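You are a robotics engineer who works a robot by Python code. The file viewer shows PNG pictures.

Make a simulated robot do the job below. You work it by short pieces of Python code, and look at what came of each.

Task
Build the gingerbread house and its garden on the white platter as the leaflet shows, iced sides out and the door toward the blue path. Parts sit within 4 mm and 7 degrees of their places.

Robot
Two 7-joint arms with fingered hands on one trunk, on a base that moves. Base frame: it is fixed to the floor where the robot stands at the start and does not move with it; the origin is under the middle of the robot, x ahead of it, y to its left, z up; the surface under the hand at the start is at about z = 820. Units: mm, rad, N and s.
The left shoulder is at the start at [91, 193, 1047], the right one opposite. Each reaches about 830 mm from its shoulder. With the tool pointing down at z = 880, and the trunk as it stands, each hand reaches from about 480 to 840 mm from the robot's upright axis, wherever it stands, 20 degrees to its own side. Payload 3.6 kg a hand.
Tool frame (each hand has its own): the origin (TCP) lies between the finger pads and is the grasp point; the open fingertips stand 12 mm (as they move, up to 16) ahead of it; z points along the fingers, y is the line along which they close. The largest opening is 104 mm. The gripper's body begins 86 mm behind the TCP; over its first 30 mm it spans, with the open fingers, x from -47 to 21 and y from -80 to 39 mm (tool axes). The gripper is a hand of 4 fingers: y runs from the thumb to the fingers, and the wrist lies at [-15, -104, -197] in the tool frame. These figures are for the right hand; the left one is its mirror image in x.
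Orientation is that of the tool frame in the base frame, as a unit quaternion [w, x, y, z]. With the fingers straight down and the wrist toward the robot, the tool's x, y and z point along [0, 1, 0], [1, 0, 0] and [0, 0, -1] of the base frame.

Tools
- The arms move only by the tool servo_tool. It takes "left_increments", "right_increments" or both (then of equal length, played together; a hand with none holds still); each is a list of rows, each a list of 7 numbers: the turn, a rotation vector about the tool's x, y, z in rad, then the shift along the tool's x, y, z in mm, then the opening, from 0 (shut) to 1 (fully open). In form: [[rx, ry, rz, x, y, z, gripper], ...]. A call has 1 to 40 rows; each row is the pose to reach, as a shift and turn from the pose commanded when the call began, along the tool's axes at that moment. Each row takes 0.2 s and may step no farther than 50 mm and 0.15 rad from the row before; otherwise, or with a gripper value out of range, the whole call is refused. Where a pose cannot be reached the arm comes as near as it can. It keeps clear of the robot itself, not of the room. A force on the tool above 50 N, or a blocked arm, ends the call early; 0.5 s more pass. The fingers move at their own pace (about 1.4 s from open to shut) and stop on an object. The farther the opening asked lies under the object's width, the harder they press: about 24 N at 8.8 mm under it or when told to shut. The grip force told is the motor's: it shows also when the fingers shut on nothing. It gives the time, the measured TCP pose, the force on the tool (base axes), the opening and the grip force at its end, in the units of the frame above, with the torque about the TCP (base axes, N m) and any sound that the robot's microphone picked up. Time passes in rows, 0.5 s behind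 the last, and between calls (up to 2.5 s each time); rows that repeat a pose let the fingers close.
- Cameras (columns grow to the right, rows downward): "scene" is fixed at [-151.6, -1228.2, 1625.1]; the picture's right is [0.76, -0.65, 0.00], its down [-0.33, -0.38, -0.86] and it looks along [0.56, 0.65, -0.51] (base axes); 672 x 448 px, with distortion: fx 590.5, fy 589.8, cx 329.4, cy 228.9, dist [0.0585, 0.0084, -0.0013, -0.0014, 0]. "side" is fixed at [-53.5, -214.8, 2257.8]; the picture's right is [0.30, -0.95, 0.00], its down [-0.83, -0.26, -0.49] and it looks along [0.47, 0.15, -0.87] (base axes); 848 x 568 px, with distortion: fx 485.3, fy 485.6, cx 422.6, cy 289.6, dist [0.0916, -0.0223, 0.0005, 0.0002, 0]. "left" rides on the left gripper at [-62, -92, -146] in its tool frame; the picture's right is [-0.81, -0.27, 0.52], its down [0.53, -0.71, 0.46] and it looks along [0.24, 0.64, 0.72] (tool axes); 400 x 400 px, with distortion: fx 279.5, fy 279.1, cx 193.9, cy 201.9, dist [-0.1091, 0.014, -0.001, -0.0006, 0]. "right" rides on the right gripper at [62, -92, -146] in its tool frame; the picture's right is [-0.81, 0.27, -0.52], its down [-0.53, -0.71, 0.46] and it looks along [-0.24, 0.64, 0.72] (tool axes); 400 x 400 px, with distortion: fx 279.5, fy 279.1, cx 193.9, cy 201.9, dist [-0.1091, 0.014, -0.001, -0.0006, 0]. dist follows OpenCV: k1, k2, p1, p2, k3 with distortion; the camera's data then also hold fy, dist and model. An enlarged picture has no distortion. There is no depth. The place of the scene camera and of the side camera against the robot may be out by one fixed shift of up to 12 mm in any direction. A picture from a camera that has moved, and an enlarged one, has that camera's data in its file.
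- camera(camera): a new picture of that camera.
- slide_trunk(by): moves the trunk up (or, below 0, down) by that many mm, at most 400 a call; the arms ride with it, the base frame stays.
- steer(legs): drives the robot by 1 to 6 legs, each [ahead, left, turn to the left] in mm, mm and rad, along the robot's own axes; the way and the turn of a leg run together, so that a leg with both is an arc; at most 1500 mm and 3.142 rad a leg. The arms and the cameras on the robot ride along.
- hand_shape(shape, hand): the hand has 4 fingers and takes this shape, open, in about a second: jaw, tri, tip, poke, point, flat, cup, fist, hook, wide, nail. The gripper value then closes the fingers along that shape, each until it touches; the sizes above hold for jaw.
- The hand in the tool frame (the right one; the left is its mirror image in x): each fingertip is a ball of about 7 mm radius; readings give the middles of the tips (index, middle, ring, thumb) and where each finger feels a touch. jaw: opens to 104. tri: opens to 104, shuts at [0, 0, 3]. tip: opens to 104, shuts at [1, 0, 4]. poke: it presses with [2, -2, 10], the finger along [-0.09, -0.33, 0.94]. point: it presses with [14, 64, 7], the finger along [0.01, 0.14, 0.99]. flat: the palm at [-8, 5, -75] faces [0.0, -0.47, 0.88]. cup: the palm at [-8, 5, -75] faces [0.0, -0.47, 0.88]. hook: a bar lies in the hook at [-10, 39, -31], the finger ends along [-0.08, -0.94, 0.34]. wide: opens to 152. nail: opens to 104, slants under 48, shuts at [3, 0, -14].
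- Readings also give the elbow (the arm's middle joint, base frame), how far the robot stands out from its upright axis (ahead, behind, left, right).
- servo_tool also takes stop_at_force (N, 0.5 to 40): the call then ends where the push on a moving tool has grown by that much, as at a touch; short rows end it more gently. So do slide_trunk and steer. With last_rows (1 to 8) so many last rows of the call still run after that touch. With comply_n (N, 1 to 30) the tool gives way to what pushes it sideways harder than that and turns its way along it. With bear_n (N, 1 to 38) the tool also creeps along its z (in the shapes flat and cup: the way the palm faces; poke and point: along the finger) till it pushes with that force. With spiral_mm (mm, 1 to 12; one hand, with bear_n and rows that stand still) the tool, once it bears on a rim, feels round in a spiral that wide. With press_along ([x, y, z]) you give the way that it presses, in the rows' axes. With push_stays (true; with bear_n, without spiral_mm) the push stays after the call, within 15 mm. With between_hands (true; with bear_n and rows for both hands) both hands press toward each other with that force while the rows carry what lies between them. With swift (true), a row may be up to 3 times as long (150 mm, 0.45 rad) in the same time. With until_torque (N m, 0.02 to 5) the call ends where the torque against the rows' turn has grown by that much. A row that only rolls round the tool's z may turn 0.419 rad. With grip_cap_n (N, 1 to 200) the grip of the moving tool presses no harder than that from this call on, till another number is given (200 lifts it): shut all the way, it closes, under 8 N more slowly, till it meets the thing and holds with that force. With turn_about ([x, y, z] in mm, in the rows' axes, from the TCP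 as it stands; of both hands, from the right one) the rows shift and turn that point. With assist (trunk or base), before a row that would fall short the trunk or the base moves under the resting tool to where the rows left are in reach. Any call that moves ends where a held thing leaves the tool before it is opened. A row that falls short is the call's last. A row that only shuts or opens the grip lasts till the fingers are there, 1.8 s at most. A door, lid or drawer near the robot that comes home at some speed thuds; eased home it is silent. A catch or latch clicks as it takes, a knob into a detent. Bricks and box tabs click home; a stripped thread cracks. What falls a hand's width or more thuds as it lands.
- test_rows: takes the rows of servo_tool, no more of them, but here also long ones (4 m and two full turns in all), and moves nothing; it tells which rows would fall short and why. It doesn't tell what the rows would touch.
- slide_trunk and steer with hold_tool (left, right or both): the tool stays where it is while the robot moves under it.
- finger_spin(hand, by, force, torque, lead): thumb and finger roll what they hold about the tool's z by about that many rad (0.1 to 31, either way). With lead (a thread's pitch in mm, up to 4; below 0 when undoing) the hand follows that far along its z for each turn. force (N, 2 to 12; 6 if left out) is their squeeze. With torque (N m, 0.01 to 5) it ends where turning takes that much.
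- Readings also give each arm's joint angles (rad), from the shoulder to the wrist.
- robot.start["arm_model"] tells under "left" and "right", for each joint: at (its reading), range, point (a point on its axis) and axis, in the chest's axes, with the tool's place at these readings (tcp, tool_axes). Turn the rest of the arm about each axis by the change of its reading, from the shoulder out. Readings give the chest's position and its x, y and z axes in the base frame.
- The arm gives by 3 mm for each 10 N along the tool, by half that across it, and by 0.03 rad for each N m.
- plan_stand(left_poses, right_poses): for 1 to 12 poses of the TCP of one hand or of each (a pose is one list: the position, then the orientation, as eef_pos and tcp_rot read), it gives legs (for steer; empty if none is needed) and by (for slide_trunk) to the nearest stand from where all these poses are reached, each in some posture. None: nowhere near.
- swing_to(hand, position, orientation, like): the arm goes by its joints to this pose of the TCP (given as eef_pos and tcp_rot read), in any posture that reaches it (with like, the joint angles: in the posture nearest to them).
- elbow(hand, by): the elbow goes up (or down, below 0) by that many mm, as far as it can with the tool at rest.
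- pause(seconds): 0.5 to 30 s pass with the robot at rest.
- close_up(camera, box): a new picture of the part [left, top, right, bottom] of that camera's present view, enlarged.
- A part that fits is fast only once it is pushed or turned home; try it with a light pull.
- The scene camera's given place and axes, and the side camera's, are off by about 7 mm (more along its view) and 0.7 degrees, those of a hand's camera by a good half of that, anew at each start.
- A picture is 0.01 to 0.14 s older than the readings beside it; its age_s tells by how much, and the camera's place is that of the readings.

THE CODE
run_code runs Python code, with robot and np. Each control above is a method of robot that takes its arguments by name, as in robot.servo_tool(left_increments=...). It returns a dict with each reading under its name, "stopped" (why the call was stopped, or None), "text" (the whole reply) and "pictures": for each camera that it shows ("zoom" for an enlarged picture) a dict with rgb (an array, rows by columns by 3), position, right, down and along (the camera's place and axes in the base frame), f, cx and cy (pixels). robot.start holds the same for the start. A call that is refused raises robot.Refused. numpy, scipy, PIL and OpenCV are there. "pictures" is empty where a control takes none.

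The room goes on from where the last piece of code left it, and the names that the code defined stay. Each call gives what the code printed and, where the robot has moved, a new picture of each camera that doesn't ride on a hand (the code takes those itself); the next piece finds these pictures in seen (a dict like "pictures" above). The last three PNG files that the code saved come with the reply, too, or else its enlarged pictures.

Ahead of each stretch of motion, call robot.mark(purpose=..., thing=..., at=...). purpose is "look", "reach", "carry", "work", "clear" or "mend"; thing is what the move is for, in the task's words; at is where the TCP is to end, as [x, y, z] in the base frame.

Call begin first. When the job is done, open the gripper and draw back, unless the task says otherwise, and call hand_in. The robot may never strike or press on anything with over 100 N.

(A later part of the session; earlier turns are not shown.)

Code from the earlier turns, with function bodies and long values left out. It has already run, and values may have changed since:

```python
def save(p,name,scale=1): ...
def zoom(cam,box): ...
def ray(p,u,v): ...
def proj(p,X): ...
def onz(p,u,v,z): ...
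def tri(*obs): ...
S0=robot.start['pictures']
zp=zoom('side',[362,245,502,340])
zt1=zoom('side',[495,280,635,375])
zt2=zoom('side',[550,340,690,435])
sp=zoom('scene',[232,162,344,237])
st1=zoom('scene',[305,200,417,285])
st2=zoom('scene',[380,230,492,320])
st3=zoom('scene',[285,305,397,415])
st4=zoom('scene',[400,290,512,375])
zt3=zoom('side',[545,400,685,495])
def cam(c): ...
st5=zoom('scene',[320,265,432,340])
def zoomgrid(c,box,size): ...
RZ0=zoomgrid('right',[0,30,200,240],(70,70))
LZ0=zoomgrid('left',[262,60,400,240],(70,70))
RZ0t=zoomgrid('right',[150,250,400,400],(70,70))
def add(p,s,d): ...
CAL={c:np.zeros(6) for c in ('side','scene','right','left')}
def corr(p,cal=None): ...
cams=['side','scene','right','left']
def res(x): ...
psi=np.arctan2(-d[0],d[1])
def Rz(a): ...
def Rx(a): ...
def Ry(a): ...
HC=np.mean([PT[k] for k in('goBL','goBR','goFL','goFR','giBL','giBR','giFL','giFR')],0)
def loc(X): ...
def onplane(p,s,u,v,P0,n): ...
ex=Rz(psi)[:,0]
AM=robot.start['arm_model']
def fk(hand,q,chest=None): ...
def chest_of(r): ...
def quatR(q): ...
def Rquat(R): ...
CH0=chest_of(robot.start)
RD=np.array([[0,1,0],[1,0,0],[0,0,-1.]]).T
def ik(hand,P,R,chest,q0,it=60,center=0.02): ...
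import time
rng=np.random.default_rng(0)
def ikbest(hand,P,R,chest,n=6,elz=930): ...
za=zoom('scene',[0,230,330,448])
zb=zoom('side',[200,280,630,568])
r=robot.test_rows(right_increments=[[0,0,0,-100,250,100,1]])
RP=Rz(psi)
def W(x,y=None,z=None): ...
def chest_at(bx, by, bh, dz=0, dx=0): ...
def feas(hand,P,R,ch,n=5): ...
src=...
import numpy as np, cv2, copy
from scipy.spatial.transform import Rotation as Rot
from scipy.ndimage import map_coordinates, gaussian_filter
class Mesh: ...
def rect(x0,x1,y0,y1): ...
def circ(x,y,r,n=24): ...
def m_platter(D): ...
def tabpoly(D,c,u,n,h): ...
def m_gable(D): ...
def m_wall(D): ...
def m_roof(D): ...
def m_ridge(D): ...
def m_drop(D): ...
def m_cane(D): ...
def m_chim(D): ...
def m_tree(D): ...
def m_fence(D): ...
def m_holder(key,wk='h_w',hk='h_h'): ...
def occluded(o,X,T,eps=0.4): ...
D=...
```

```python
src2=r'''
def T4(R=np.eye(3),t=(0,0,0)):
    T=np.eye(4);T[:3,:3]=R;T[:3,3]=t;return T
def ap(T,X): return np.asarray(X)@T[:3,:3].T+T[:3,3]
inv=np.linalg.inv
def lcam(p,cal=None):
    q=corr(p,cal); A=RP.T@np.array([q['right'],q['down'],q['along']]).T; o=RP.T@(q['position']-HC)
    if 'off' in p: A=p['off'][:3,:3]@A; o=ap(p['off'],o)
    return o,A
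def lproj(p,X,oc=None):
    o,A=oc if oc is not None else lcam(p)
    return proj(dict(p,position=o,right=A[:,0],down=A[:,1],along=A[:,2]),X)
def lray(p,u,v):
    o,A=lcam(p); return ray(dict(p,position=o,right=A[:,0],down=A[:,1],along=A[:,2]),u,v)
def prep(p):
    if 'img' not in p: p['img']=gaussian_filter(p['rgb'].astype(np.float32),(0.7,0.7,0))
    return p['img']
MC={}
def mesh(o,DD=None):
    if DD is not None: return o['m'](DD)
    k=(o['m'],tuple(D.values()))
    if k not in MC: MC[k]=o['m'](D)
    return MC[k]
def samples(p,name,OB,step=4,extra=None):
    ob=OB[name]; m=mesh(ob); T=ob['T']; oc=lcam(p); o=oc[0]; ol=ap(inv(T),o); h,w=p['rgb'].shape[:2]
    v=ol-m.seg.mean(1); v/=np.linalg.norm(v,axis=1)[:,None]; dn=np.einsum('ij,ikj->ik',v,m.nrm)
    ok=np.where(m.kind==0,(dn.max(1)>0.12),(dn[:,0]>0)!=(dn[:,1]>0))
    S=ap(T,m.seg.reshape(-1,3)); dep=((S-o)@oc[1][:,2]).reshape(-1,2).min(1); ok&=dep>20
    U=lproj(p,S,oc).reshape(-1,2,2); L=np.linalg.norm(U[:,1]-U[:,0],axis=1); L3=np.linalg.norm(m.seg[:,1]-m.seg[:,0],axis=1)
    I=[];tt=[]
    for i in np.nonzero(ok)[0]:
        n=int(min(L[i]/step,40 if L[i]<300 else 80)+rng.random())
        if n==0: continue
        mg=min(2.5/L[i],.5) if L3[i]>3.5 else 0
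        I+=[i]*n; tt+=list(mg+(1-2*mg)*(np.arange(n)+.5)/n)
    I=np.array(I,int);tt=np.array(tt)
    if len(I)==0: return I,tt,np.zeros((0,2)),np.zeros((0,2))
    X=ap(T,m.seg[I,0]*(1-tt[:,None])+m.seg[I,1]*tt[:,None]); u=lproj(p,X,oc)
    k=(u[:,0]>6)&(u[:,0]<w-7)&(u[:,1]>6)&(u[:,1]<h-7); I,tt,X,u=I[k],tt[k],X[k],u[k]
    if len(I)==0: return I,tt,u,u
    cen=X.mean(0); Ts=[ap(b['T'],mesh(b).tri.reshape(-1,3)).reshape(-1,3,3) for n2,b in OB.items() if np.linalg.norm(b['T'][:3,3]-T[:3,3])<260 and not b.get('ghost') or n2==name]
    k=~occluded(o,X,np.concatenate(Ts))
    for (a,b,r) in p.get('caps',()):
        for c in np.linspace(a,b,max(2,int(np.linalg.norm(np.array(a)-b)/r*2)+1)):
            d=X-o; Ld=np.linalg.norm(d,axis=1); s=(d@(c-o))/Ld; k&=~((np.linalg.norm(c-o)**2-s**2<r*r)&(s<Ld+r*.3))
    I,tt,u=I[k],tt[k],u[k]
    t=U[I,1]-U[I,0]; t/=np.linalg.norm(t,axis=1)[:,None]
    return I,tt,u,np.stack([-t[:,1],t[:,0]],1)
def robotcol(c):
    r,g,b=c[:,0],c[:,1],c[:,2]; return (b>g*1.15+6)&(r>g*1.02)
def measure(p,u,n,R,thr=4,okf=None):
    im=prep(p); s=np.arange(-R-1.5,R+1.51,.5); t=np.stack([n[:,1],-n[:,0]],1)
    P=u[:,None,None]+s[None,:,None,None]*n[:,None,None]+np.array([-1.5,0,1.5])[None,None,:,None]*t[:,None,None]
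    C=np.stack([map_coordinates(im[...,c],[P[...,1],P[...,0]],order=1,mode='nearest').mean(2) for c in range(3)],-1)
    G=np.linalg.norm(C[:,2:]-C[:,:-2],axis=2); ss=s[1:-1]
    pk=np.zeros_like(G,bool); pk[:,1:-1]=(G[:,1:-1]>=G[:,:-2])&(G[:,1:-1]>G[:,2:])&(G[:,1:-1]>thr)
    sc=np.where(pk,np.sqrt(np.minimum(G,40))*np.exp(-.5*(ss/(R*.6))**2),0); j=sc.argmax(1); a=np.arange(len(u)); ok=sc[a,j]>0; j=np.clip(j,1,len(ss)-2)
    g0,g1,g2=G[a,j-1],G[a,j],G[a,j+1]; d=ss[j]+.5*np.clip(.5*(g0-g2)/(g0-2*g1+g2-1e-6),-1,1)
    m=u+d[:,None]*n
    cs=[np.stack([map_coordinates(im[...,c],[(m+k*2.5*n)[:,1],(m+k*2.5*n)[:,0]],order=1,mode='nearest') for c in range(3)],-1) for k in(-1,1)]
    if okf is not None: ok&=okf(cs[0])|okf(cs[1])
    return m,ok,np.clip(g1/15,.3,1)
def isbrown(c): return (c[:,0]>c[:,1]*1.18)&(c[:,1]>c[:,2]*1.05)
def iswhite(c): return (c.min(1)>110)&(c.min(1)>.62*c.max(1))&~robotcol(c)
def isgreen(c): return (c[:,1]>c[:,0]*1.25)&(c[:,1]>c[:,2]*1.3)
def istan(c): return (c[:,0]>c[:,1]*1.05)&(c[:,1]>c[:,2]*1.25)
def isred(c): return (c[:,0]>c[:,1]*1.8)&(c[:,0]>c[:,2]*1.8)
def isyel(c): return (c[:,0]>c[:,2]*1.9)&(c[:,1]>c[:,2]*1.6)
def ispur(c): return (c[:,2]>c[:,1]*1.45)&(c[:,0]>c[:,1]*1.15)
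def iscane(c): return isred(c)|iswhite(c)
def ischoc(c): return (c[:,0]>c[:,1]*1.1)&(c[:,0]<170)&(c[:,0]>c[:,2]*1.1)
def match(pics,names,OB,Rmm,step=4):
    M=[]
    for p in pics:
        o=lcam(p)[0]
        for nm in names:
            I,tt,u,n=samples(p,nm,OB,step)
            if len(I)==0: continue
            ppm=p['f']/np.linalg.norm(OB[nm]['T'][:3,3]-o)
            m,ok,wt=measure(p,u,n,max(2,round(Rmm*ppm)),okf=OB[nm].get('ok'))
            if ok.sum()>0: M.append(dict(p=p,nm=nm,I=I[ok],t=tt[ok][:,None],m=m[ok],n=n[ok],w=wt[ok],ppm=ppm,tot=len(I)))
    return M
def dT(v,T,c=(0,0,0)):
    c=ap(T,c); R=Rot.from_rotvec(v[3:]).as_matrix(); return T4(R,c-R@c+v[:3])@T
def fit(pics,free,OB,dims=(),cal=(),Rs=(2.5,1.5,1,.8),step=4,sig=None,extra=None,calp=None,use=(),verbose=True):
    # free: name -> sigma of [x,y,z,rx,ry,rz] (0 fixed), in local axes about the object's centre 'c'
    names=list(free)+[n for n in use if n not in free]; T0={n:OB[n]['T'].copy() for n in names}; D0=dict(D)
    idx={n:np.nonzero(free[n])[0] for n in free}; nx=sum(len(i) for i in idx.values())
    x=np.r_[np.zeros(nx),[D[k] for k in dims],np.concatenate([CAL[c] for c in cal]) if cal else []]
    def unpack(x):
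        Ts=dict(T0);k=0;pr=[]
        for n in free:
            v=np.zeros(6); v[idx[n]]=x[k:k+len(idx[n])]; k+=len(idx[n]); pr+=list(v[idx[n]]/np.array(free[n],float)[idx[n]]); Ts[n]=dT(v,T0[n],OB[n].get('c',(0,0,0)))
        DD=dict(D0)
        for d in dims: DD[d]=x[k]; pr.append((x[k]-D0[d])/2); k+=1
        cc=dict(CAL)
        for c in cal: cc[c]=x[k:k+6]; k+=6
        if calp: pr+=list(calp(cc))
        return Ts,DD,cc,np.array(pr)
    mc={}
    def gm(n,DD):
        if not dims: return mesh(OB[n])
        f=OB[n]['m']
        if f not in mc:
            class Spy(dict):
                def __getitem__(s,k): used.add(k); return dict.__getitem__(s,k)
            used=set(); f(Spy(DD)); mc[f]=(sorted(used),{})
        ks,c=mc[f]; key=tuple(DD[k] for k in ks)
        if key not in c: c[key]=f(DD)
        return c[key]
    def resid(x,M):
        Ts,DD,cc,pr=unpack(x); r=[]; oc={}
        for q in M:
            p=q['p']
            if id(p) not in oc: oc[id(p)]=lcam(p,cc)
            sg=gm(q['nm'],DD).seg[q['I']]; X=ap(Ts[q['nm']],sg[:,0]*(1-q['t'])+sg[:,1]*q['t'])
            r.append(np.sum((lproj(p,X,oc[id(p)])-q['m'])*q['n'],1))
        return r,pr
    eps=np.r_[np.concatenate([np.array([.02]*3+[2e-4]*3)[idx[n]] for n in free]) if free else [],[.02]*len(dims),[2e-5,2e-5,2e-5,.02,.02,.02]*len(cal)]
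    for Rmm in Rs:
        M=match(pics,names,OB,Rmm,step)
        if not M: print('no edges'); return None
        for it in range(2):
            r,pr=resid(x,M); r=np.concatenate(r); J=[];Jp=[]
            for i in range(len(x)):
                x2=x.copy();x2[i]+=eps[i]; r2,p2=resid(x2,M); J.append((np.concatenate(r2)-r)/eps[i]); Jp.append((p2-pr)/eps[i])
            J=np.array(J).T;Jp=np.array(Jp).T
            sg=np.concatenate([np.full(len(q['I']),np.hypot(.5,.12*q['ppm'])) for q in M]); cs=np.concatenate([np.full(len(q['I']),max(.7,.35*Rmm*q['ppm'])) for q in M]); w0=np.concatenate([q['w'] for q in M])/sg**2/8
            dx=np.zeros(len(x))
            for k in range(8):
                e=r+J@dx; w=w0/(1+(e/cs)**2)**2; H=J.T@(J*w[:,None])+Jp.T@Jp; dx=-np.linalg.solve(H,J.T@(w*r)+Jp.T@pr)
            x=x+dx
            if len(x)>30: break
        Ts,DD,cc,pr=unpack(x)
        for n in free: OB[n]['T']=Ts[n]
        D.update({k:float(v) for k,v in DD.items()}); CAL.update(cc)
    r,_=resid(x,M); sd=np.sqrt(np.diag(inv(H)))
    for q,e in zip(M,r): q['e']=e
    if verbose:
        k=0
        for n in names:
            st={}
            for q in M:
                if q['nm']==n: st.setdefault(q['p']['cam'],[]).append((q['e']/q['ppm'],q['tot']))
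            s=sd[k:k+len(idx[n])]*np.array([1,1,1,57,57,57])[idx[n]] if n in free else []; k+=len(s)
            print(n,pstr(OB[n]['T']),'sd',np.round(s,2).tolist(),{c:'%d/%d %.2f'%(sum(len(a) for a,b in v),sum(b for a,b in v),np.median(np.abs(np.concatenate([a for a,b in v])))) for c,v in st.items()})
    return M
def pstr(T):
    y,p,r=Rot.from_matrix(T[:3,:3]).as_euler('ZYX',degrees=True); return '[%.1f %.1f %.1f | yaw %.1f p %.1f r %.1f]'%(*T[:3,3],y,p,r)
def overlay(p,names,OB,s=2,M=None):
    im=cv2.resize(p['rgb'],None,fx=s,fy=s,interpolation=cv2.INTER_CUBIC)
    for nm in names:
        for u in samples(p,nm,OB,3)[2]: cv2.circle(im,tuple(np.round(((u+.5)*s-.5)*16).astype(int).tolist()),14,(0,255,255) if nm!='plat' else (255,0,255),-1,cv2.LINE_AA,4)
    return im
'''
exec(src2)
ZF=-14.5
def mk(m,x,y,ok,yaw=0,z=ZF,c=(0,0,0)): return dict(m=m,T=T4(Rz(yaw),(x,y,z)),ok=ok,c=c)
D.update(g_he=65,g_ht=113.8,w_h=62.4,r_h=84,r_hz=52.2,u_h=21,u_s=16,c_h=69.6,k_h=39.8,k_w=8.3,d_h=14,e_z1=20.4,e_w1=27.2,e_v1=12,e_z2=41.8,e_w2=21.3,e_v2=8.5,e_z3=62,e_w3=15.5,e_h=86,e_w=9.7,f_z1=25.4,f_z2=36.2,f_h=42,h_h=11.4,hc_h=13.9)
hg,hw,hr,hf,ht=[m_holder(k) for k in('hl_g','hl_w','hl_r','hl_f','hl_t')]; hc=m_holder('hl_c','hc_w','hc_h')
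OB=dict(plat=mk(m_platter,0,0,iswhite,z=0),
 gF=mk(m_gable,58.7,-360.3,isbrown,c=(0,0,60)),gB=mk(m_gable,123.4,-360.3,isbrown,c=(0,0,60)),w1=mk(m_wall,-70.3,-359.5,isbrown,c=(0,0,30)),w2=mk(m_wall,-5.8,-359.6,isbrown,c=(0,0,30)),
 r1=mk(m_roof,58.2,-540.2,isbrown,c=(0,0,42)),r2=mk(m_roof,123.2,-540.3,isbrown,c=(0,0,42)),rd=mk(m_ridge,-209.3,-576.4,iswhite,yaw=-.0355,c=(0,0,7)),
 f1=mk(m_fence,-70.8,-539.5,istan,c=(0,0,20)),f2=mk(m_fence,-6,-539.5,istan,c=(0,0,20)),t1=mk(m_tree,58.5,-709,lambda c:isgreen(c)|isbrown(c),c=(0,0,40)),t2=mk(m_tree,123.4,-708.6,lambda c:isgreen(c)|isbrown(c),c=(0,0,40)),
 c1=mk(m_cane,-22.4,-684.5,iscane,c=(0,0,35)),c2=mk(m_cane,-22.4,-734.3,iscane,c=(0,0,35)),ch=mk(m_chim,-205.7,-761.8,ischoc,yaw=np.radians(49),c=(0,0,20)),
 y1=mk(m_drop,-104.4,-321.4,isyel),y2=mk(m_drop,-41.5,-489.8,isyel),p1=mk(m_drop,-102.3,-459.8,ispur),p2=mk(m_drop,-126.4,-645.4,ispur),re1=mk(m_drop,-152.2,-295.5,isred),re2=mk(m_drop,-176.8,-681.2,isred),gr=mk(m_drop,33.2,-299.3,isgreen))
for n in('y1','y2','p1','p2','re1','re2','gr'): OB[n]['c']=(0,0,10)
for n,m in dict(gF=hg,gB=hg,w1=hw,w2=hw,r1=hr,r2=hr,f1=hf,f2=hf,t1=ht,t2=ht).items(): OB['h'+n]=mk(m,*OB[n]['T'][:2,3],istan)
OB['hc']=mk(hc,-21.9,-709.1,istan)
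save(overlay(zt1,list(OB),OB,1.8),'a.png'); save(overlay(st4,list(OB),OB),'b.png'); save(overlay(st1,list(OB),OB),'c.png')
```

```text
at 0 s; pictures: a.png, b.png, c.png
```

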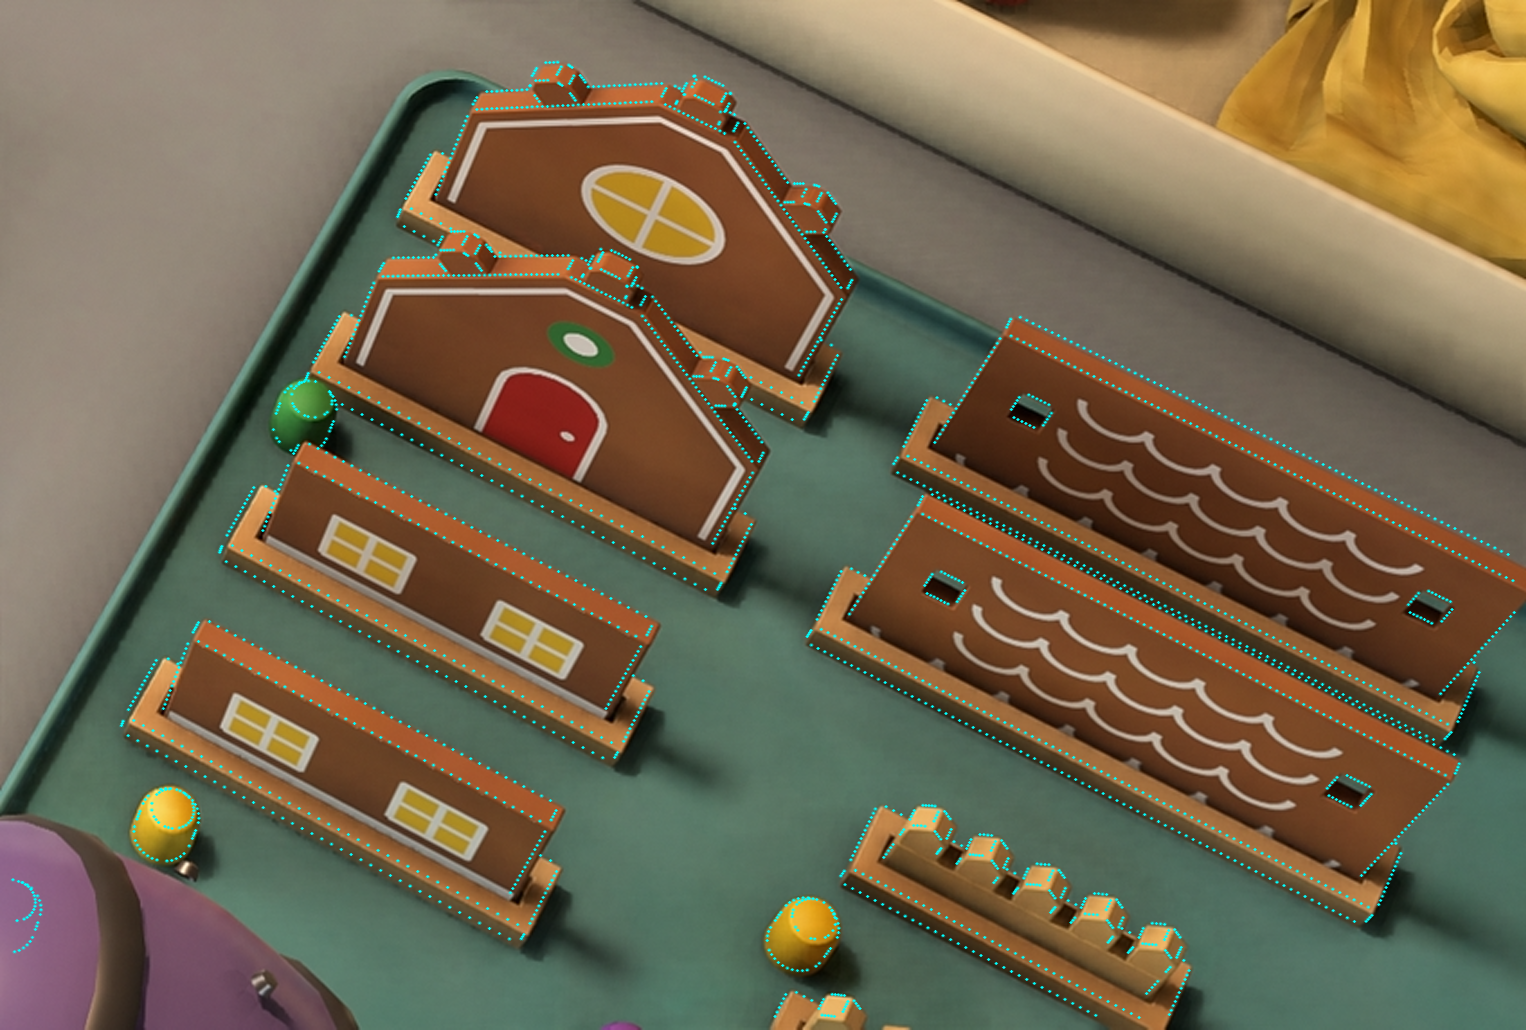

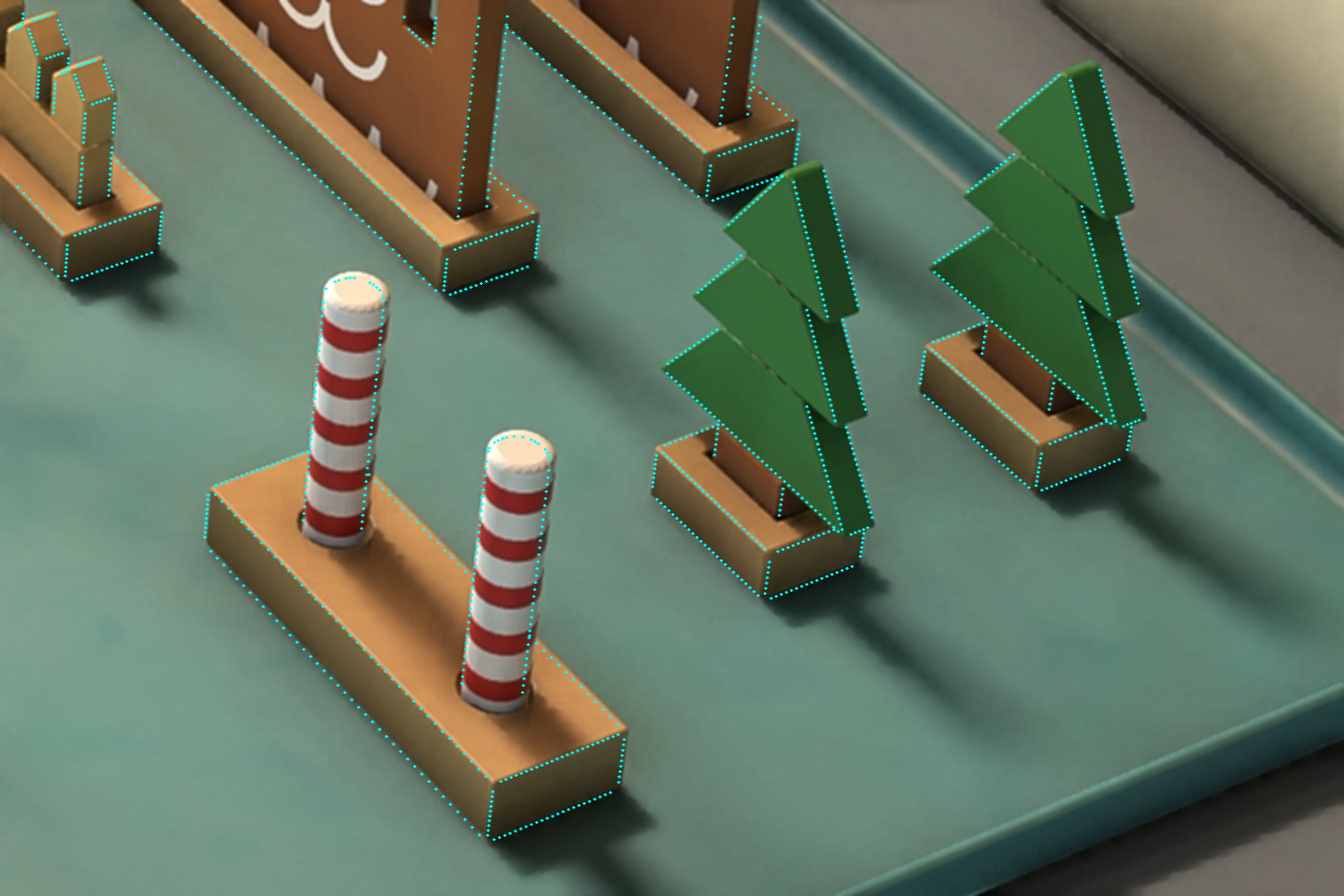

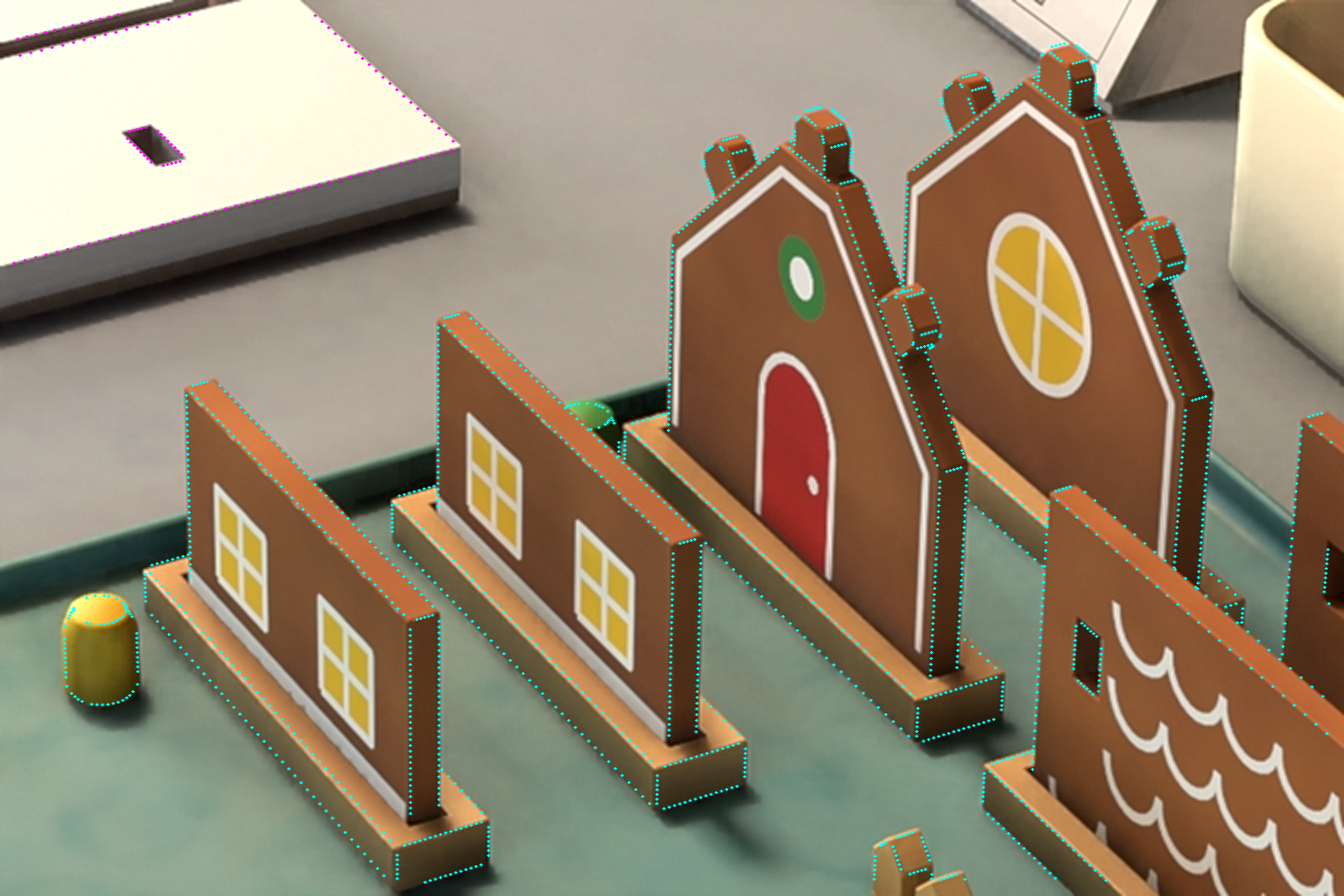

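```python
st6=zoom('scene',[255,230,367,305]); st6['cam']='scene'
PICS0=[zp,zt1,zt2,zt3,sp,st1,st2,st3,st4,st5,st6]+RZ0+RZ0t+LZ0
AX={c:np.array([S0[c][a] for a in('right','down','along')]) for c in S0}
def calp(cc):
    r=[]; sh=np.mean([AX[c].T@cc[c][3:] for c in AX],0)*0.7
    for c in cams:
        if c in AX: r+=list(cc[c][:3]/0.008)+list((cc[c][3:]-AX[c]@sh)/[4,4,7])
        else: r+=list(cc[c][:3]/0.005)+list(cc[c][3:]/[2.5,2.5,4])
    return np.r_[r,sh/6]
free={n:[5,5,0,0,0,.05] for n in OB}; free['plat']=[5,5,5,0,0,.05]
for n in('y1','y2','p1','p2','re1','re2','gr'): free[n]=[5,5,0,0,0,0]
for n in('c1','c2'): free[n]=[5,5,0,.03,.03,0]
dims=[k for k in D if k not in('ch','g_b','w_b','r_b','c_b','e_b','f_b')]
t0=time.time()
M=fit(PICS0,free,OB,dims=dims,cal=cams,calp=calp,Rs=(1.5,1.2,1,.8),step=5)
print(time.time()-t0); print({k:round(v,1) for k,v in D.items()})
for c in cams: print(c,np.degrees(CAL[c][:3]).round(2).tolist(),CAL[c][3:])
```

```text
plat [0.4 0.2 -0.1 | yaw 0.0 p 0.0 r 0.0] sd [1.41, 1.41, 0.14, 0.12] {'side': '859/876 0.04', 'scene': '744/877 0.10', 'right': '2599/2599 0.04', 'left': '1484/1485 0.04'}
gF [58.9 -360.5 -14.5 | yaw -0.0 p 0.0 r 0.0] sd [0.94, 0.93, 0.17] {'side': '181/184 0.15', 'scene': '286/309 0.07'}
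gB [123.7 -360.6 -14.5 | yaw -0.0 p 0.0 r 0.0] sd [0.98, 0.97, 0.18] {'side': '187/191 0.15', 'scene': '257/262 0.08'}
w1 [-70.8 -360.6 -14.5 | yaw -0.1 p 0.0 r 0.0] sd [0.93, 0.93, 0.14] {'side': '102/102 0.15', 'scene': '307/308 0.06', 'right': '55/209 0.05'}
w2 [-6.0 -360.8 -14.5 | yaw -0.1 p 0.0 r 0.0] sd [0.92, 0.93, 0.15] {'side': '113/113 0.11', 'scene': '304/306 0.07'}
r1 [58.6 -540.0 -14.5 | yaw -0.1 p 0.0 r 0.0] sd [0.88, 0.89, 0.13] {'side': '290/290 0.04', 'scene': '402/404 0.05'}
r2 [123.4 -540.1 -14.5 | yaw -0.1 p 0.0 r 0.0] sd [0.92, 0.93, 0.14] {'side': '191/192 0.04', 'scene': '259/259 0.05'}
rd [-209.4 -575.8 -14.5 | yaw -1.9 p 0.0 r 0.0] sd [0.98, 0.97, 0.14] {'side': '237/641 0.04', 'scene': '249/306 0.04', 'right': '96/96 0.10'}
f1 [-70.9 -539.9 -14.5 | yaw -0.1 p 0.0 r 0.0] sd [0.87, 0.87, 0.14] {'side': '129/130 0.13', 'scene': '346/346 0.10', 'right': '372/372 0.07'}
f2 [-6.1 -540.0 -14.5 | yaw -0.1 p 0.0 r 0.0] sd [0.86, 0.87, 0.14] {'side': '242/242 0.10', 'scene': '412/412 0.10', 'right': '458/458 0.08'}
t1 [58.4 -709.5 -14.5 | yaw -0.3 p 0.0 r 0.0] sd [0.98, 1.01, 0.36] {'side': '112/112 0.10', 'scene': '180/180 0.11', 'right': '4/176 1.01'}
t2 [123.2 -709.5 -14.5 | yaw -0.3 p 0.0 r 0.0] sd [1.02, 1.04, 0.36] {'side': '113/113 0.09', 'scene': '213/213 0.09'}
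c1 [-21.3 -684.4 -14.5 | yaw 0.0 p -0.0 r -0.1] sd [0.95, 0.96, 0.26, 0.21] {'side': '20/30 0.21', 'scene': '125/135 0.10', 'right': '117/126 0.10'}
c2 [-21.4 -734.0 -14.5 | yaw 0.0 p 0.0 r 0.1] sd [1.0, 1.02, 0.41, 0.33] {'side': '28/41 0.31', 'scene': '44/56 0.07', 'right': '51/61 0.15'}
ch [-205.4 -761.2 -14.5 | yaw 49.7 p 0.0 r 0.0] sd [1.12, 1.11, 0.82] {'side': '55/56 0.09', 'scene': '51/65 0.10'}
y1 [-104.2 -320.8 -14.5 | yaw 0.0 p 0.0 r 0.0] sd [0.97, 0.97] {'side': '45/45 0.05', 'scene': '86/89 0.06'}
y2 [-41.4 -489.5 -14.5 | yaw 0.0 p 0.0 r 0.0] sd [0.87, 0.86] {'side': '79/80 0.08', 'scene': '51/51 0.04', 'right': '121/121 0.08'}
p1 [-102.3 -459.6 -14.5 | yaw 0.0 p 0.0 r 0.0] sd [0.89, 0.88] {'side': '38/38 0.08', 'scene': '103/106 0.14', 'right': '139/140 0.06'}
p2 [-126.6 -645.4 -14.5 | yaw 0.0 p 0.0 r 0.0] sd [0.95, 0.95] {'side': '75/75 0.10', 'scene': '37/37 0.20', 'right': '86/86 0.15'}
re1 [-152.0 -293.3 -14.5 | yaw 0.0 p 0.0 r 0.0] sd [1.02, 1.02] {'scene': '48/48 0.11', 'right': '77/79 0.09'}
re2 [-177.4 -681.3 -14.5 | yaw 0.0 p 0.0 r 0.0] sd [1.02, 1.01] {'side': '43/44 0.11', 'scene': '36/36 0.14'}
gr [33.6 -298.6 -14.5 | yaw 0.0 p 0.0 r 0.0] sd [1.0, 0.99] {'side': '34/35 0.11', 'scene': '19/24 0.07'}
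hgF [58.7 -360.4 -14.5 | yaw -0.1 p 0.0 r 0.0] sd [0.94, 0.94, 0.15] {'side': '98/99 0.05', 'scene': '230/230 0.08'}
hgB [123.4 -360.5 -14.5 | yaw -0.0 p 0.0 r 0.0] sd [0.99, 0.98, 0.22] {'side': '43/43 0.05', 'scene': '63/63 0.07'}
hw1 [-70.8 -360.3 -14.5 | yaw -0.0 p 0.0 r 0.0] sd [0.93, 0.92, 0.14] {'side': '104/105 0.06', 'scene': '264/327 0.05', 'right': '72/262 0.09'}
hw2 [-6.1 -360.4 -14.5 | yaw -0.1 p 0.0 r 0.0] sd [0.92, 0.92, 0.15] {'side': '122/122 0.04', 'scene': '297/298 0.06'}
hr1 [58.5 -539.8 -14.5 | yaw -0.1 p 0.0 r 0.0] sd [0.88, 0.89, 0.13] {'side': '308/308 0.04', 'scene': '414/415 0.05', 'right': '207/331 0.06'}
hr2 [123.2 -539.9 -14.5 | yaw -0.1 p 0.0 r 0.0] sd [0.93, 0.93, 0.15] {'side': '214/214 0.14', 'scene': '140/141 0.08'}
hf1 [-71.0 -539.7 -14.5 | yaw -0.0 p 0.0 r 0.0] sd [0.87, 0.87, 0.15] {'side': '118/118 0.09', 'scene': '206/230 0.10', 'right': '242/243 0.09'}
hf2 [-6.2 -539.8 -14.5 | yaw -0.1 p 0.0 r 0.0] sd [0.86, 0.87, 0.15] {'side': '212/212 0.04', 'scene': '329/329 0.06', 'right': '203/204 0.04'}
ht1 [58.2 -709.3 -14.5 | yaw -0.1 p 0.0 r 0.0] sd [0.98, 1.01, 0.44] {'side': '49/49 0.10', 'scene': '64/67 0.10', 'right': '81/99 0.07'}
ht2 [123.0 -709.3 -14.5 | yaw -0.2 p 0.0 r 0.0] sd [1.02, 1.05, 0.61] {'side': '49/50 0.06', 'scene': '67/69 0.07'}
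hc [-21.5 -709.1 -14.5 | yaw -0.1 p 0.0 r 0.0] sd [0.97, 0.98, 0.15] {'side': '221/221 0.07', 'scene': '225/227 0.05', 'right': '241/244 0.08'}
69.94231963157654
{'t': 7.8, 'ch': 0.0, 'p_f': -164.5, 'p_b': 74.8, 'p_w': 159.5, 'p_gx': 59.8, 'p_gy': 55.8, 'p_g': 8.8, 'p_cx': -79.7, 'p_cy': 89.7, 'p_cr': 6.4, 'p_d1': -99.7, 'p_d2': -139.5, 'p_dy': 25.9, 'p_dr': 9.5, 'p_tx': 5.0, 'p_ty': 121.6, 'p_tl': 10.4, 'p_fx': -142.5, 'p_fy': 94.7, 'p_fl': 40.3, 'g_w': 59.1, 'g_he': 65.1, 'g_ht': 113.8, 'g_hf': 10.3, 'g_b': 0.0, 'g_tw': 6.7, 'g_tk': 3.9, 'g_tc': 2.8, 'g_th': 10.3, 'g_ts': 35.4, 'g_sh': 11.5, 'w_w': 54.4, 'w_b': 0.0, 'w_h': 62.9, 'r_t': 6.9, 'r_w': 77.5, 'r_b': 0.0, 'r_h': 83.1, 'r_hy': 59.7, 'r_hw': 4.9, 'r_hz': 51.8, 'r_hh': 7.5, 'd_h': 13.5, 'd_w': 12.2, 'd_l': 77.7, 'd_hw': 7.5, 'd_hy': 59.8, 'd_hl': 4.5, 'd_p': 9.5, 'd_s': 25.9, 'u_r': 8.8, 'u_c': 0.4, 'u_s': 15.1, 'u_t': 6.9, 'u_h': 20.5, 'c_r': 6.0, 'c_b': 0.0, 'c_h': 69.3, 'k_w': 8.8, 'k_h': 38.9, 'e_w': 9.1, 'e_b': 0.0, 'e_z1': 19.9, 'e_w1': 27.1, 'e_v1': 11.3, 'e_z2': 41.3, 'e_w2': 21.3, 'e_v2': 7.4, 'e_z3': 61.1, 'e_w3': 15.3, 'e_h': 84.8, 'f_w': 39.3, 'f_p': 5.4, 'f_b': 0.0, 'f_z1': 25.4, 'f_z2': 35.9, 'f_h': 41.6, 'h_w': 11.8, 'h_h': 11.2, 'hl_g': 66.7, 'hl_w': 62.7, 'hl_r': 84.7, 'hl_f': 46.7, 'hl_t': 16.8, 'hl_c': 44.7, 'hc_w': 14.9, 'hc_h': 13.3}
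side [-0.03, -0.17, -0.28] [-1.6  3.2  4.3]
scene [-0.09, -0.29, 0.46] [-2.2  2.6 -0.9]
right [0.18, 0.61, -0.03] [-3.5 -1.3 -4.7]
left [0.12, -0.06, -0.22] [-2.7  0.  -3.9]
at 0 s; pictures: 069_zoom.png
```

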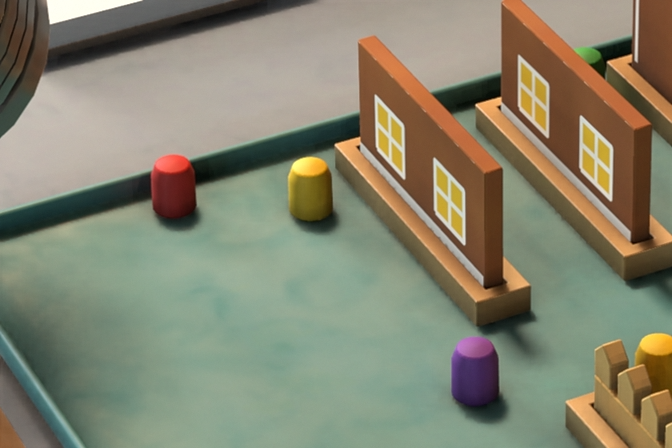

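```python
def chest_guess(bx,by,bh,dz):
    f=np.sqrt(max(0,1-dz/275)); R=Rz(bh)
    return (np.array([bx,by,0])+R@np.array([78*f,0,1058.7+dz])-[0,0,HC[2]], R@Ry(0.619*f))
def Rt(y,z):
    y=np.array(y,float);z=np.array(z,float); return np.array([np.cross(y,z),y,z]).T
Y=lambda a: Rz(np.radians(a))@RD
th=np.radians(25); c_,s_=np.cos(th),np.sin(th); q_=np.sqrt(.5)
OPS1=dict(gFp=([59,-360,68],Y(0)),gFq=([-60,0,72],Y(0)),gBp=([124,-360,68],Y(0)),gBq=([60,0,72],Y(180)),wRp=([-6,-360,35],Y(0)),wRq=([0,-56,38],Y(90)),wLp=([-71,-360,35],Y(180)),wLq=([0,56,38],Y(90)),wLq2=([0,56,38],Y(-90)),rdp=([-209,-576,0],Y(0)),rdq=([0,0,115],Y(90)),
 rRp=([58,-466,30],Rt([1,0,0],[0,-c_,-s_])),rRq=([-74,-42,78],Rt([0,q_,-q_],[c_,-q_*s_,-q_*s_])))
OPS2=dict(rdp=OPS1['rdp'],rdq=OPS1['rdq'],rRp=OPS1['rRp'],rRq=OPS1['rRq'],rLp=([123,-614,30],Rt([1,0,0],[0,c_,-s_])),rLq=([-74,42,78],Rt([0,-q_,-q_],[c_,q_*s_,-q_*s_])),chp=([-205,-761,20],Y(50)),top=([39,0,150],Y(90)),t2=([123,-709,45],Y(0)),tL=([5,122,45],Y(0)),c2=([-21,-734,45],Y(0)),fL=([-142,95,20],Y(0)),re1=([-152,-293,5],Y(30)),gR=([-140,-26,15],Y(45)),fR=([-142,-95,20],Y(0)))
for dz in(120,200):
    for b in[(-520,-50,.8),(-520,-80,.65)]:
        print(dz,b,{k:feas('right',*v,chest_guess(*b,dz),4) for k,v in OPS1.items()})
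    for b in[(-530,-270,.6),(-530,-230,.4)]:
        print(dz,b,{k:feas('right',*v,chest_guess(*b,dz),4) for k,v in OPS2.items()})
```

```text
120 (-520, -50, 0.8) {'gFp': '0.54/379', 'gFq': ' --- ', 'gBp': '0.37/430', 'gBq': '0.26/516', 'wRp': '0.27/341', 'wRq': '0.44/356', 'wLp': '0.63/431', 'wLq': '0.47/364', 'wLq2': '0.23/436', 'rdp': '0.47/479', 'rdq': '0.39/344', 'rRp': '0.55/381', 'rRq': ' --- '}
120 (-520, -80, 0.65) {'gFp': '0.44/356', 'gFq': '0.04/253', 'gBp': '0.58/412', 'gBq': '0.26/548', 'wRp': '0.27/312', 'wRq': '0.45/369', 'wLp': '0.42/418', 'wLq': '0.60/393', 'wLq2': '0.26/486', 'rdp': '0.49/424', 'rdq': '0.49/367', 'rRp': '0.45/371', 'rRq': ' --- '}
120 (-530, -270, 0.6) {'rdp': '0.01/245', 'rdq': '0.27/467', 'rRp': '0.07/380', 'rRq': '0.34/371', 'rLp': ' --- ', 'rLq': '0.27/479', 'chp': '0.26/487', 'top': '0.61/499', 't2': '0.71/513', 'tL': '0.36/562', 'c2': '0.33/439', 'fL': '0.34/491', 're1': ' --- ', 'gR': '0.36/335', 'fR': '0.28/316'}
120 (-530, -230, 0.4) {'rdp': '0.06/258', 'rdq': '0.88/484', 'rRp': '0.14/400', 'rRq': '0.40/373', 'rLp': ' --- ', 'rLq': '0.15/477', 'chp': '0.41/500', 'top': '0.85/517', 't2': '0.92/537', 'tL': '0.18/568', 'c2': '0.66/460', 'fL': '0.19/490', 're1': ' --- ', 'gR': '0.38/342', 'fR': '0.29/319'}
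200 (-520, -50, 0.8) {'gFp': '0.64/402', 'gFq': '0.06/257', 'gBp': '0.57/452', 'gBq': '0.35/546', 'wRp': '0.40/371', 'wRq': '0.61/395', 'wLp': '0.70/460', 'wLq': '0.28/405', 'wLq2': '0.31/476', 'rdp': '0.60/497', 'rdq': '0.50/369', 'rRp': '0.67/434', 'rRq': ' --- '}
200 (-520, -80, 0.65) {'gFp': '0.56/385', 'gFq': '0.21/298', 'gBp': '0.65/439', 'gBq': '0.31/578', 'wRp': '0.42/350', 'wRq': '0.68/410', 'wLp': '0.70/452', 'wLq': '0.79/435', 'wLq2': '0.30/523', 'rdp': '0.59/448', 'rdq': '0.60/394', 'rRp': '0.49/428', 'rRq': '0.08/263'}
200 (-530, -270, 0.6) {'rdp': '0.19/293', 'rdq': ' --- ', 'rRp': '0.20/441', 'rRq': '0.27/414', 'rLp': ' --- ', 'rLq': '0.26/518', 'chp': '0.15/506', 'top': ' --- ', 't2': ' --- ', 'tL': '0.19/594', 'c2': '0.64/461', 'fL': '0.27/527', 're1': ' --- ', 'gR': '0.55/384', 'fR': '0.41/365'}
200 (-530, -230, 0.4) {'rdp': '0.25/307', 'rdq': '0.77/509', 'rRp': '0.25/460', 'rRq': '0.38/414', 'rLp': ' --- ', 'rLq': '0.18/515', 'chp': '0.42/522', 'top': '0.79/536', 't2': '0.77/564', 'tL': '0.00/599', 'c2': '0.72/485', 'fL': '0.16/524', 're1': '0.08/264', 'gR': '0.58/389', 'fR': '0.41/367'}
at 0 s; pictures: none, as the robot has not moved
```

```python
Z={}
for h in('right','left'):
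    P,R,pts,axs=fk(h,np.zeros(7)); Z[h]=(P,R,pts,axs); print(h,P,R.round(2).tolist()); print(pts.tolist().__repr__()[:0],pts,axs.round(2).tolist())
def rotm(a,t):
    K=np.array([[0,-a[2],a[1]],[a[2],0,-a[0]],[-a[1],a[0],0]]); t=np.asarray(t)[...,None,None]; return np.eye(3)+np.sin(t)*K+(1-np.cos(t))*(K@K)
SW=np.radians(np.arange(-180,180,4.))
def aik(hand,P,R,chest):
    P0,R0_,pts,axs=Z[hand]; cp,cR=chest; P=cR.T@(np.array(P,float)-cp); R=cR.T@R
    S,E,Wc=pts[1],pts[3],pts[5]; Rd=R@R0_.T; w=P+Rd@(Wc-P0)-S; d=np.linalg.norm(w)
    qs=np.linspace(0.03,2.52,100); ww=E-S+rotm(axs[3],qs)@(Wc-E); L=np.linalg.norm(ww,axis=1); k=L.argmax()
    if d>L[k] or d<L[-1]: return None
    q4=np.interp(-d,-L[k:],qs[k:]); R4=rotm(axs[3],q4); w0=E-S+R4@(Wc-E); a=w0/np.linalg.norm(w0); b=w/d; c=np.cross(a,b)
    Rs=rotm(b,SW)@rotm(c/np.linalg.norm(c),np.arctan2(np.linalg.norm(c),a@b))
    sh=Rot.from_matrix(Rs).as_davenport(AXS[hand][0],'intrinsic'); wr=Rot.from_matrix(R4.T@Rs.transpose(0,2,1)@Rd).as_davenport(AXS[hand][1],'intrinsic')
    wrap=lambda x:(x+np.pi)%(2*np.pi)-np.pi; out=[]
    for s1 in(sh,wrap(sh*[1,-1,1]+np.pi)):
        for s2 in(wr,wrap(wr*[1,-1,1]+[np.pi,0,np.pi])): out.append(np.c_[s1,np.full(len(SW),q4),s2])
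    Q=np.concatenate(out); El=np.tile((Rs@(E-S)+S)@cR.T+cp,(4,1)); lim=np.array(AM[hand]['range'])
    mg=np.minimum(Q-lim[:,0],lim[:,1]-Q); mg[:,3]=np.minimum(mg[:,3],q4-0.45)
    return Q,mg.min(1),El
AXS={h:(np.round(Z[h][3][:3]),np.round(Z[h][3][4:])) for h in Z}
P,R,_,_=fk('right',robot.start['right_joint angles'],CH0); Q,mg,El=aik('right',P,R,CH0); i=np.abs(Q-robot.start['right_joint angles']).sum(1).argmin(); print(Q[i].round(2).tolist(),mg[i],El[i])
```

```text
right [ -15.4 -177.7 -820.4] [[-0.0, 0.8, -0.6], [1.0, -0.0, -0.0], [-0.0, -0.6, -0.8]]
 [[  20.  -124.6    0. ]
 [  20.  -192.6    0. ]
 [  20.  -192.7  -93.6]
 [  49.1 -192.7 -312. ]
 [  19.9 -192.6 -404.2]
 [  19.9 -192.7 -600.1]
 [  19.9 -192.7 -655.1]] [[0.0, -1.0, 0.0], [-1.0, 0.0, 0.0], [-0.0, -0.0, -1.0], [0.0, -1.0, 0.0], [-0.0, -0.0, -1.0], [0.0, -1.0, 0.0], [0.0, -0.0, -1.0]]
left [ -15.3  177.6 -820.5] [[0.0, 0.8, -0.6], [1.0, -0.0, 0.0], [-0.0, -0.6, -0.8]]
 [[  20.   124.6    0. ]
 [  20.   192.6    0. ]
 [  20.   192.6  -93.6]
 [  49.1  192.6 -312. ]
 [  20.   192.6 -404.2]
 [  20.   192.6 -600.1]
 [  20.   192.6 -655.1]] [[0.0, -1.0, 0.0], [1.0, 0.0, 0.0], [-0.0, 0.0, 1.0], [-0.0, -1.0, 0.0], [-0.0, 0.0, 1.0], [-0.0, -1.0, 0.0], [-0.0, 0.0, 1.0]]
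[2.18, 0.83, -0.77, 2.23, -1.77, 2.04, -1.96] -0.032783845705874004 [ 317.5 -408.9 1064.9]
at 0 s; pictures: none, as the robot has not moved
```

```python
def best(hand,P,R,ch,elz=130,branch=None):
    o=aik(hand,P,R,ch)
    if o is None: return -1,None,None
    Q,mg,El=o; mg=np.where(El[:,2]>elz,mg,-1); mg=np.where(Q[:,1]>0.15,mg,-1)
    if branch: mg=np.where(Q[:,5]*branch>0,mg,-1)
    i=mg.argmax(); return mg[i],Q[i],El[i]
import itertools
OPS=dict(OPS1); OPS.update(OPS2)
t0=time.time(); TAB={}
for dz in(100,170):
  for bx in(-520,-570,-620):
    for by in range(-450,51,50):
      for bh in(0,.2,.4,.6,.8,1.0):
        ch=chest_guess(bx,by,bh,dz); TAB[(dz,bx,by,bh)]={k:best('right',*v,ch)[0] for k,v in OPS.items()}
print(time.time()-t0)
def top(keys,n=5):
    l=sorted(TAB,key=lambda b:-min(TAB[b][k] for k in keys))[:n]
    print(keys)
    for b in l: print('  ',b,[round(float(TAB[b][k]),2) for k in keys])
top(['gFp','gFq','gBp','gBq'])
top(['gFp','gFq','gBp','gBq','wRp','wRq','wLp','wLq','rdp','rdq'])
top(['gFp','gFq','gBp','gBq','wRp','wRq','wLp','wLq2','rdp','rdq'])
top(['wRp','wRq','wLp','wLq','rdp','rdq','rRp','rRq'])
top(['rdp','rdq','rRp','rRq','rLp','rLq'])
top(['rLp','rLq'])
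top(['chp','top','t2','tL','c2','fL','re1','gR','fR'])
```

```text
33.154913663864136
['gFp', 'gFq', 'gBp', 'gBq']
   (100, -520, -150, 0.6) [0.3, 0.25, 0.55, 0.26]
   (170, -520, -100, 0.6) [0.47, 0.22, 0.72, 0.28]
   (170, -520, -200, 1.0) [0.31, 0.22, 0.54, 0.41]
   (100, -520, -200, 0.8) [0.22, 0.25, 0.46, 0.3]
   (170, -520, -150, 0.8) [0.37, 0.21, 0.61, 0.38]
['gFp', 'gFq', 'gBp', 'gBq', 'wRp', 'wRq', 'wLp', 'wLq', 'rdp', 'rdq']
   (170, -520, -100, 0.6) [0.47, 0.22, 0.72, 0.28, 0.31, 0.63, 0.7, 0.78, 0.69, 0.6]
   (170, -520, -150, 0.8) [0.37, 0.21, 0.61, 0.38, 0.22, 0.56, 0.67, 0.73, 0.44, 0.54]
   (170, -570, -150, 1.0) [0.57, 0.2, 0.79, 0.21, 0.4, 0.69, 0.61, 0.8, 0.47, 0.64]
   (100, -570, -200, 1.0) [0.41, 0.22, 0.67, 0.2, 0.21, 0.6, 0.61, 0.76, 0.27, 0.64]
   (170, -520, -200, 1.0) [0.31, 0.22, 0.54, 0.41, 0.16, 0.52, 0.57, 0.7, 0.36, 0.5]
['gFp', 'gFq', 'gBp', 'gBq', 'wRp', 'wRq', 'wLp', 'wLq2', 'rdp', 'rdq']
   (170, -520, -100, 0.6) [0.47, 0.22, 0.72, 0.28, 0.31, 0.63, 0.7, 0.34, 0.69, 0.6]
   (170, -520, -150, 0.8) [0.37, 0.21, 0.61, 0.38, 0.22, 0.56, 0.67, 0.34, 0.44, 0.54]
   (170, -570, -150, 1.0) [0.57, 0.2, 0.79, 0.21, 0.4, 0.69, 0.61, 0.32, 0.47, 0.64]
   (100, -570, -200, 1.0) [0.41, 0.22, 0.67, 0.2, 0.21, 0.6, 0.61, 0.24, 0.27, 0.64]
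   (170, -520, -200, 1.0) [0.31, 0.22, 0.54, 0.41, 0.16, 0.52, 0.57, 0.32, 0.36, 0.5]
['wRp', 'wRq', 'wLp', 'wLq', 'rdp', 'rdq', 'rRp', 'rRq']
   (170, -570, -150, 0.4) [0.46, 0.98, 0.42, 0.71, 0.46, 0.97, 0.49, 0.42]
   (170, -620, -200, 0.6) [0.53, 0.82, 0.4, 0.48, 0.43, 0.79, 0.51, 0.53]
   (170, -620, -150, 0.6) [0.58, 0.91, 0.46, 0.67, 0.6, 0.91, 0.64, 0.39]
   (170, -620, -250, 1.0) [0.42, 1.01, 0.71, 0.79, 0.46, 1.03, 0.47, 0.39]
   (170, -620, -200, 0.8) [0.48, 1.0, 0.64, 0.75, 0.51, 0.99, 0.55, 0.38]
['rdp', 'rdq', 'rRp', 'rRq', 'rLp', 'rLq']
   (170, -520, -350, 1.0) [-0.24, 0.87, 0.26, 0.38, 0.08, 0.29]
   (100, -520, -450, 0) [-1.0, -1.0, -1.0, -1.0, 0.76, -1.0]
   (100, -520, -450, 0.2) [-1.0, -1.0, -0.47, -1.0, 0.77, -1.0]
   (100, -520, -450, 0.4) [-1.0, -1.0, 0.14, -1.0, 0.83, -1.0]
   (100, -520, -450, 0.6) [-1.0, -0.55, 0.09, -1.0, 0.86, -1.0]
['rLp', 'rLq']
   (100, -570, -400, 1.0) [0.45, 0.29]
   (100, -520, -350, 1.0) [0.43, 0.28]
   (170, -520, -350, 1.0) [0.08, 0.29]
   (100, -520, -400, 1.0) [0.68, 0.0]
   (100, -570, -350, 1.0) [-0.03, 0.34]
['chp', 'top', 't2', 'tL', 'c2', 'fL', 're1', 'gR', 'fR']
   (170, -620, -300, 1.0) [0.43, 0.7, 0.08, 0.37, 0.76, 0.56, 0.05, 0.46, 0.36]
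   (170, -570, -200, 0.6) [0.39, 0.87, -0.08, 0.58, 0.75, 0.46, 0.02, 0.36, 0.25]
   (100, -520, -450, 0) [0.17, -1.0, 0.96, -1.0, 0.37, -1.0, -0.51, -1.0, -1.0]
   (100, -520, -450, 0.2) [0.15, -1.0, 0.8, -1.0, 0.26, -1.0, 0.33, -1.0, -1.0]
   (100, -520, -450, 0.4) [0.18, -1.0, 0.69, -1.0, 0.2, -1.0, 0.19, -1.0, -1.0]
at 0 s; pictures: none, as the robot has not moved
```

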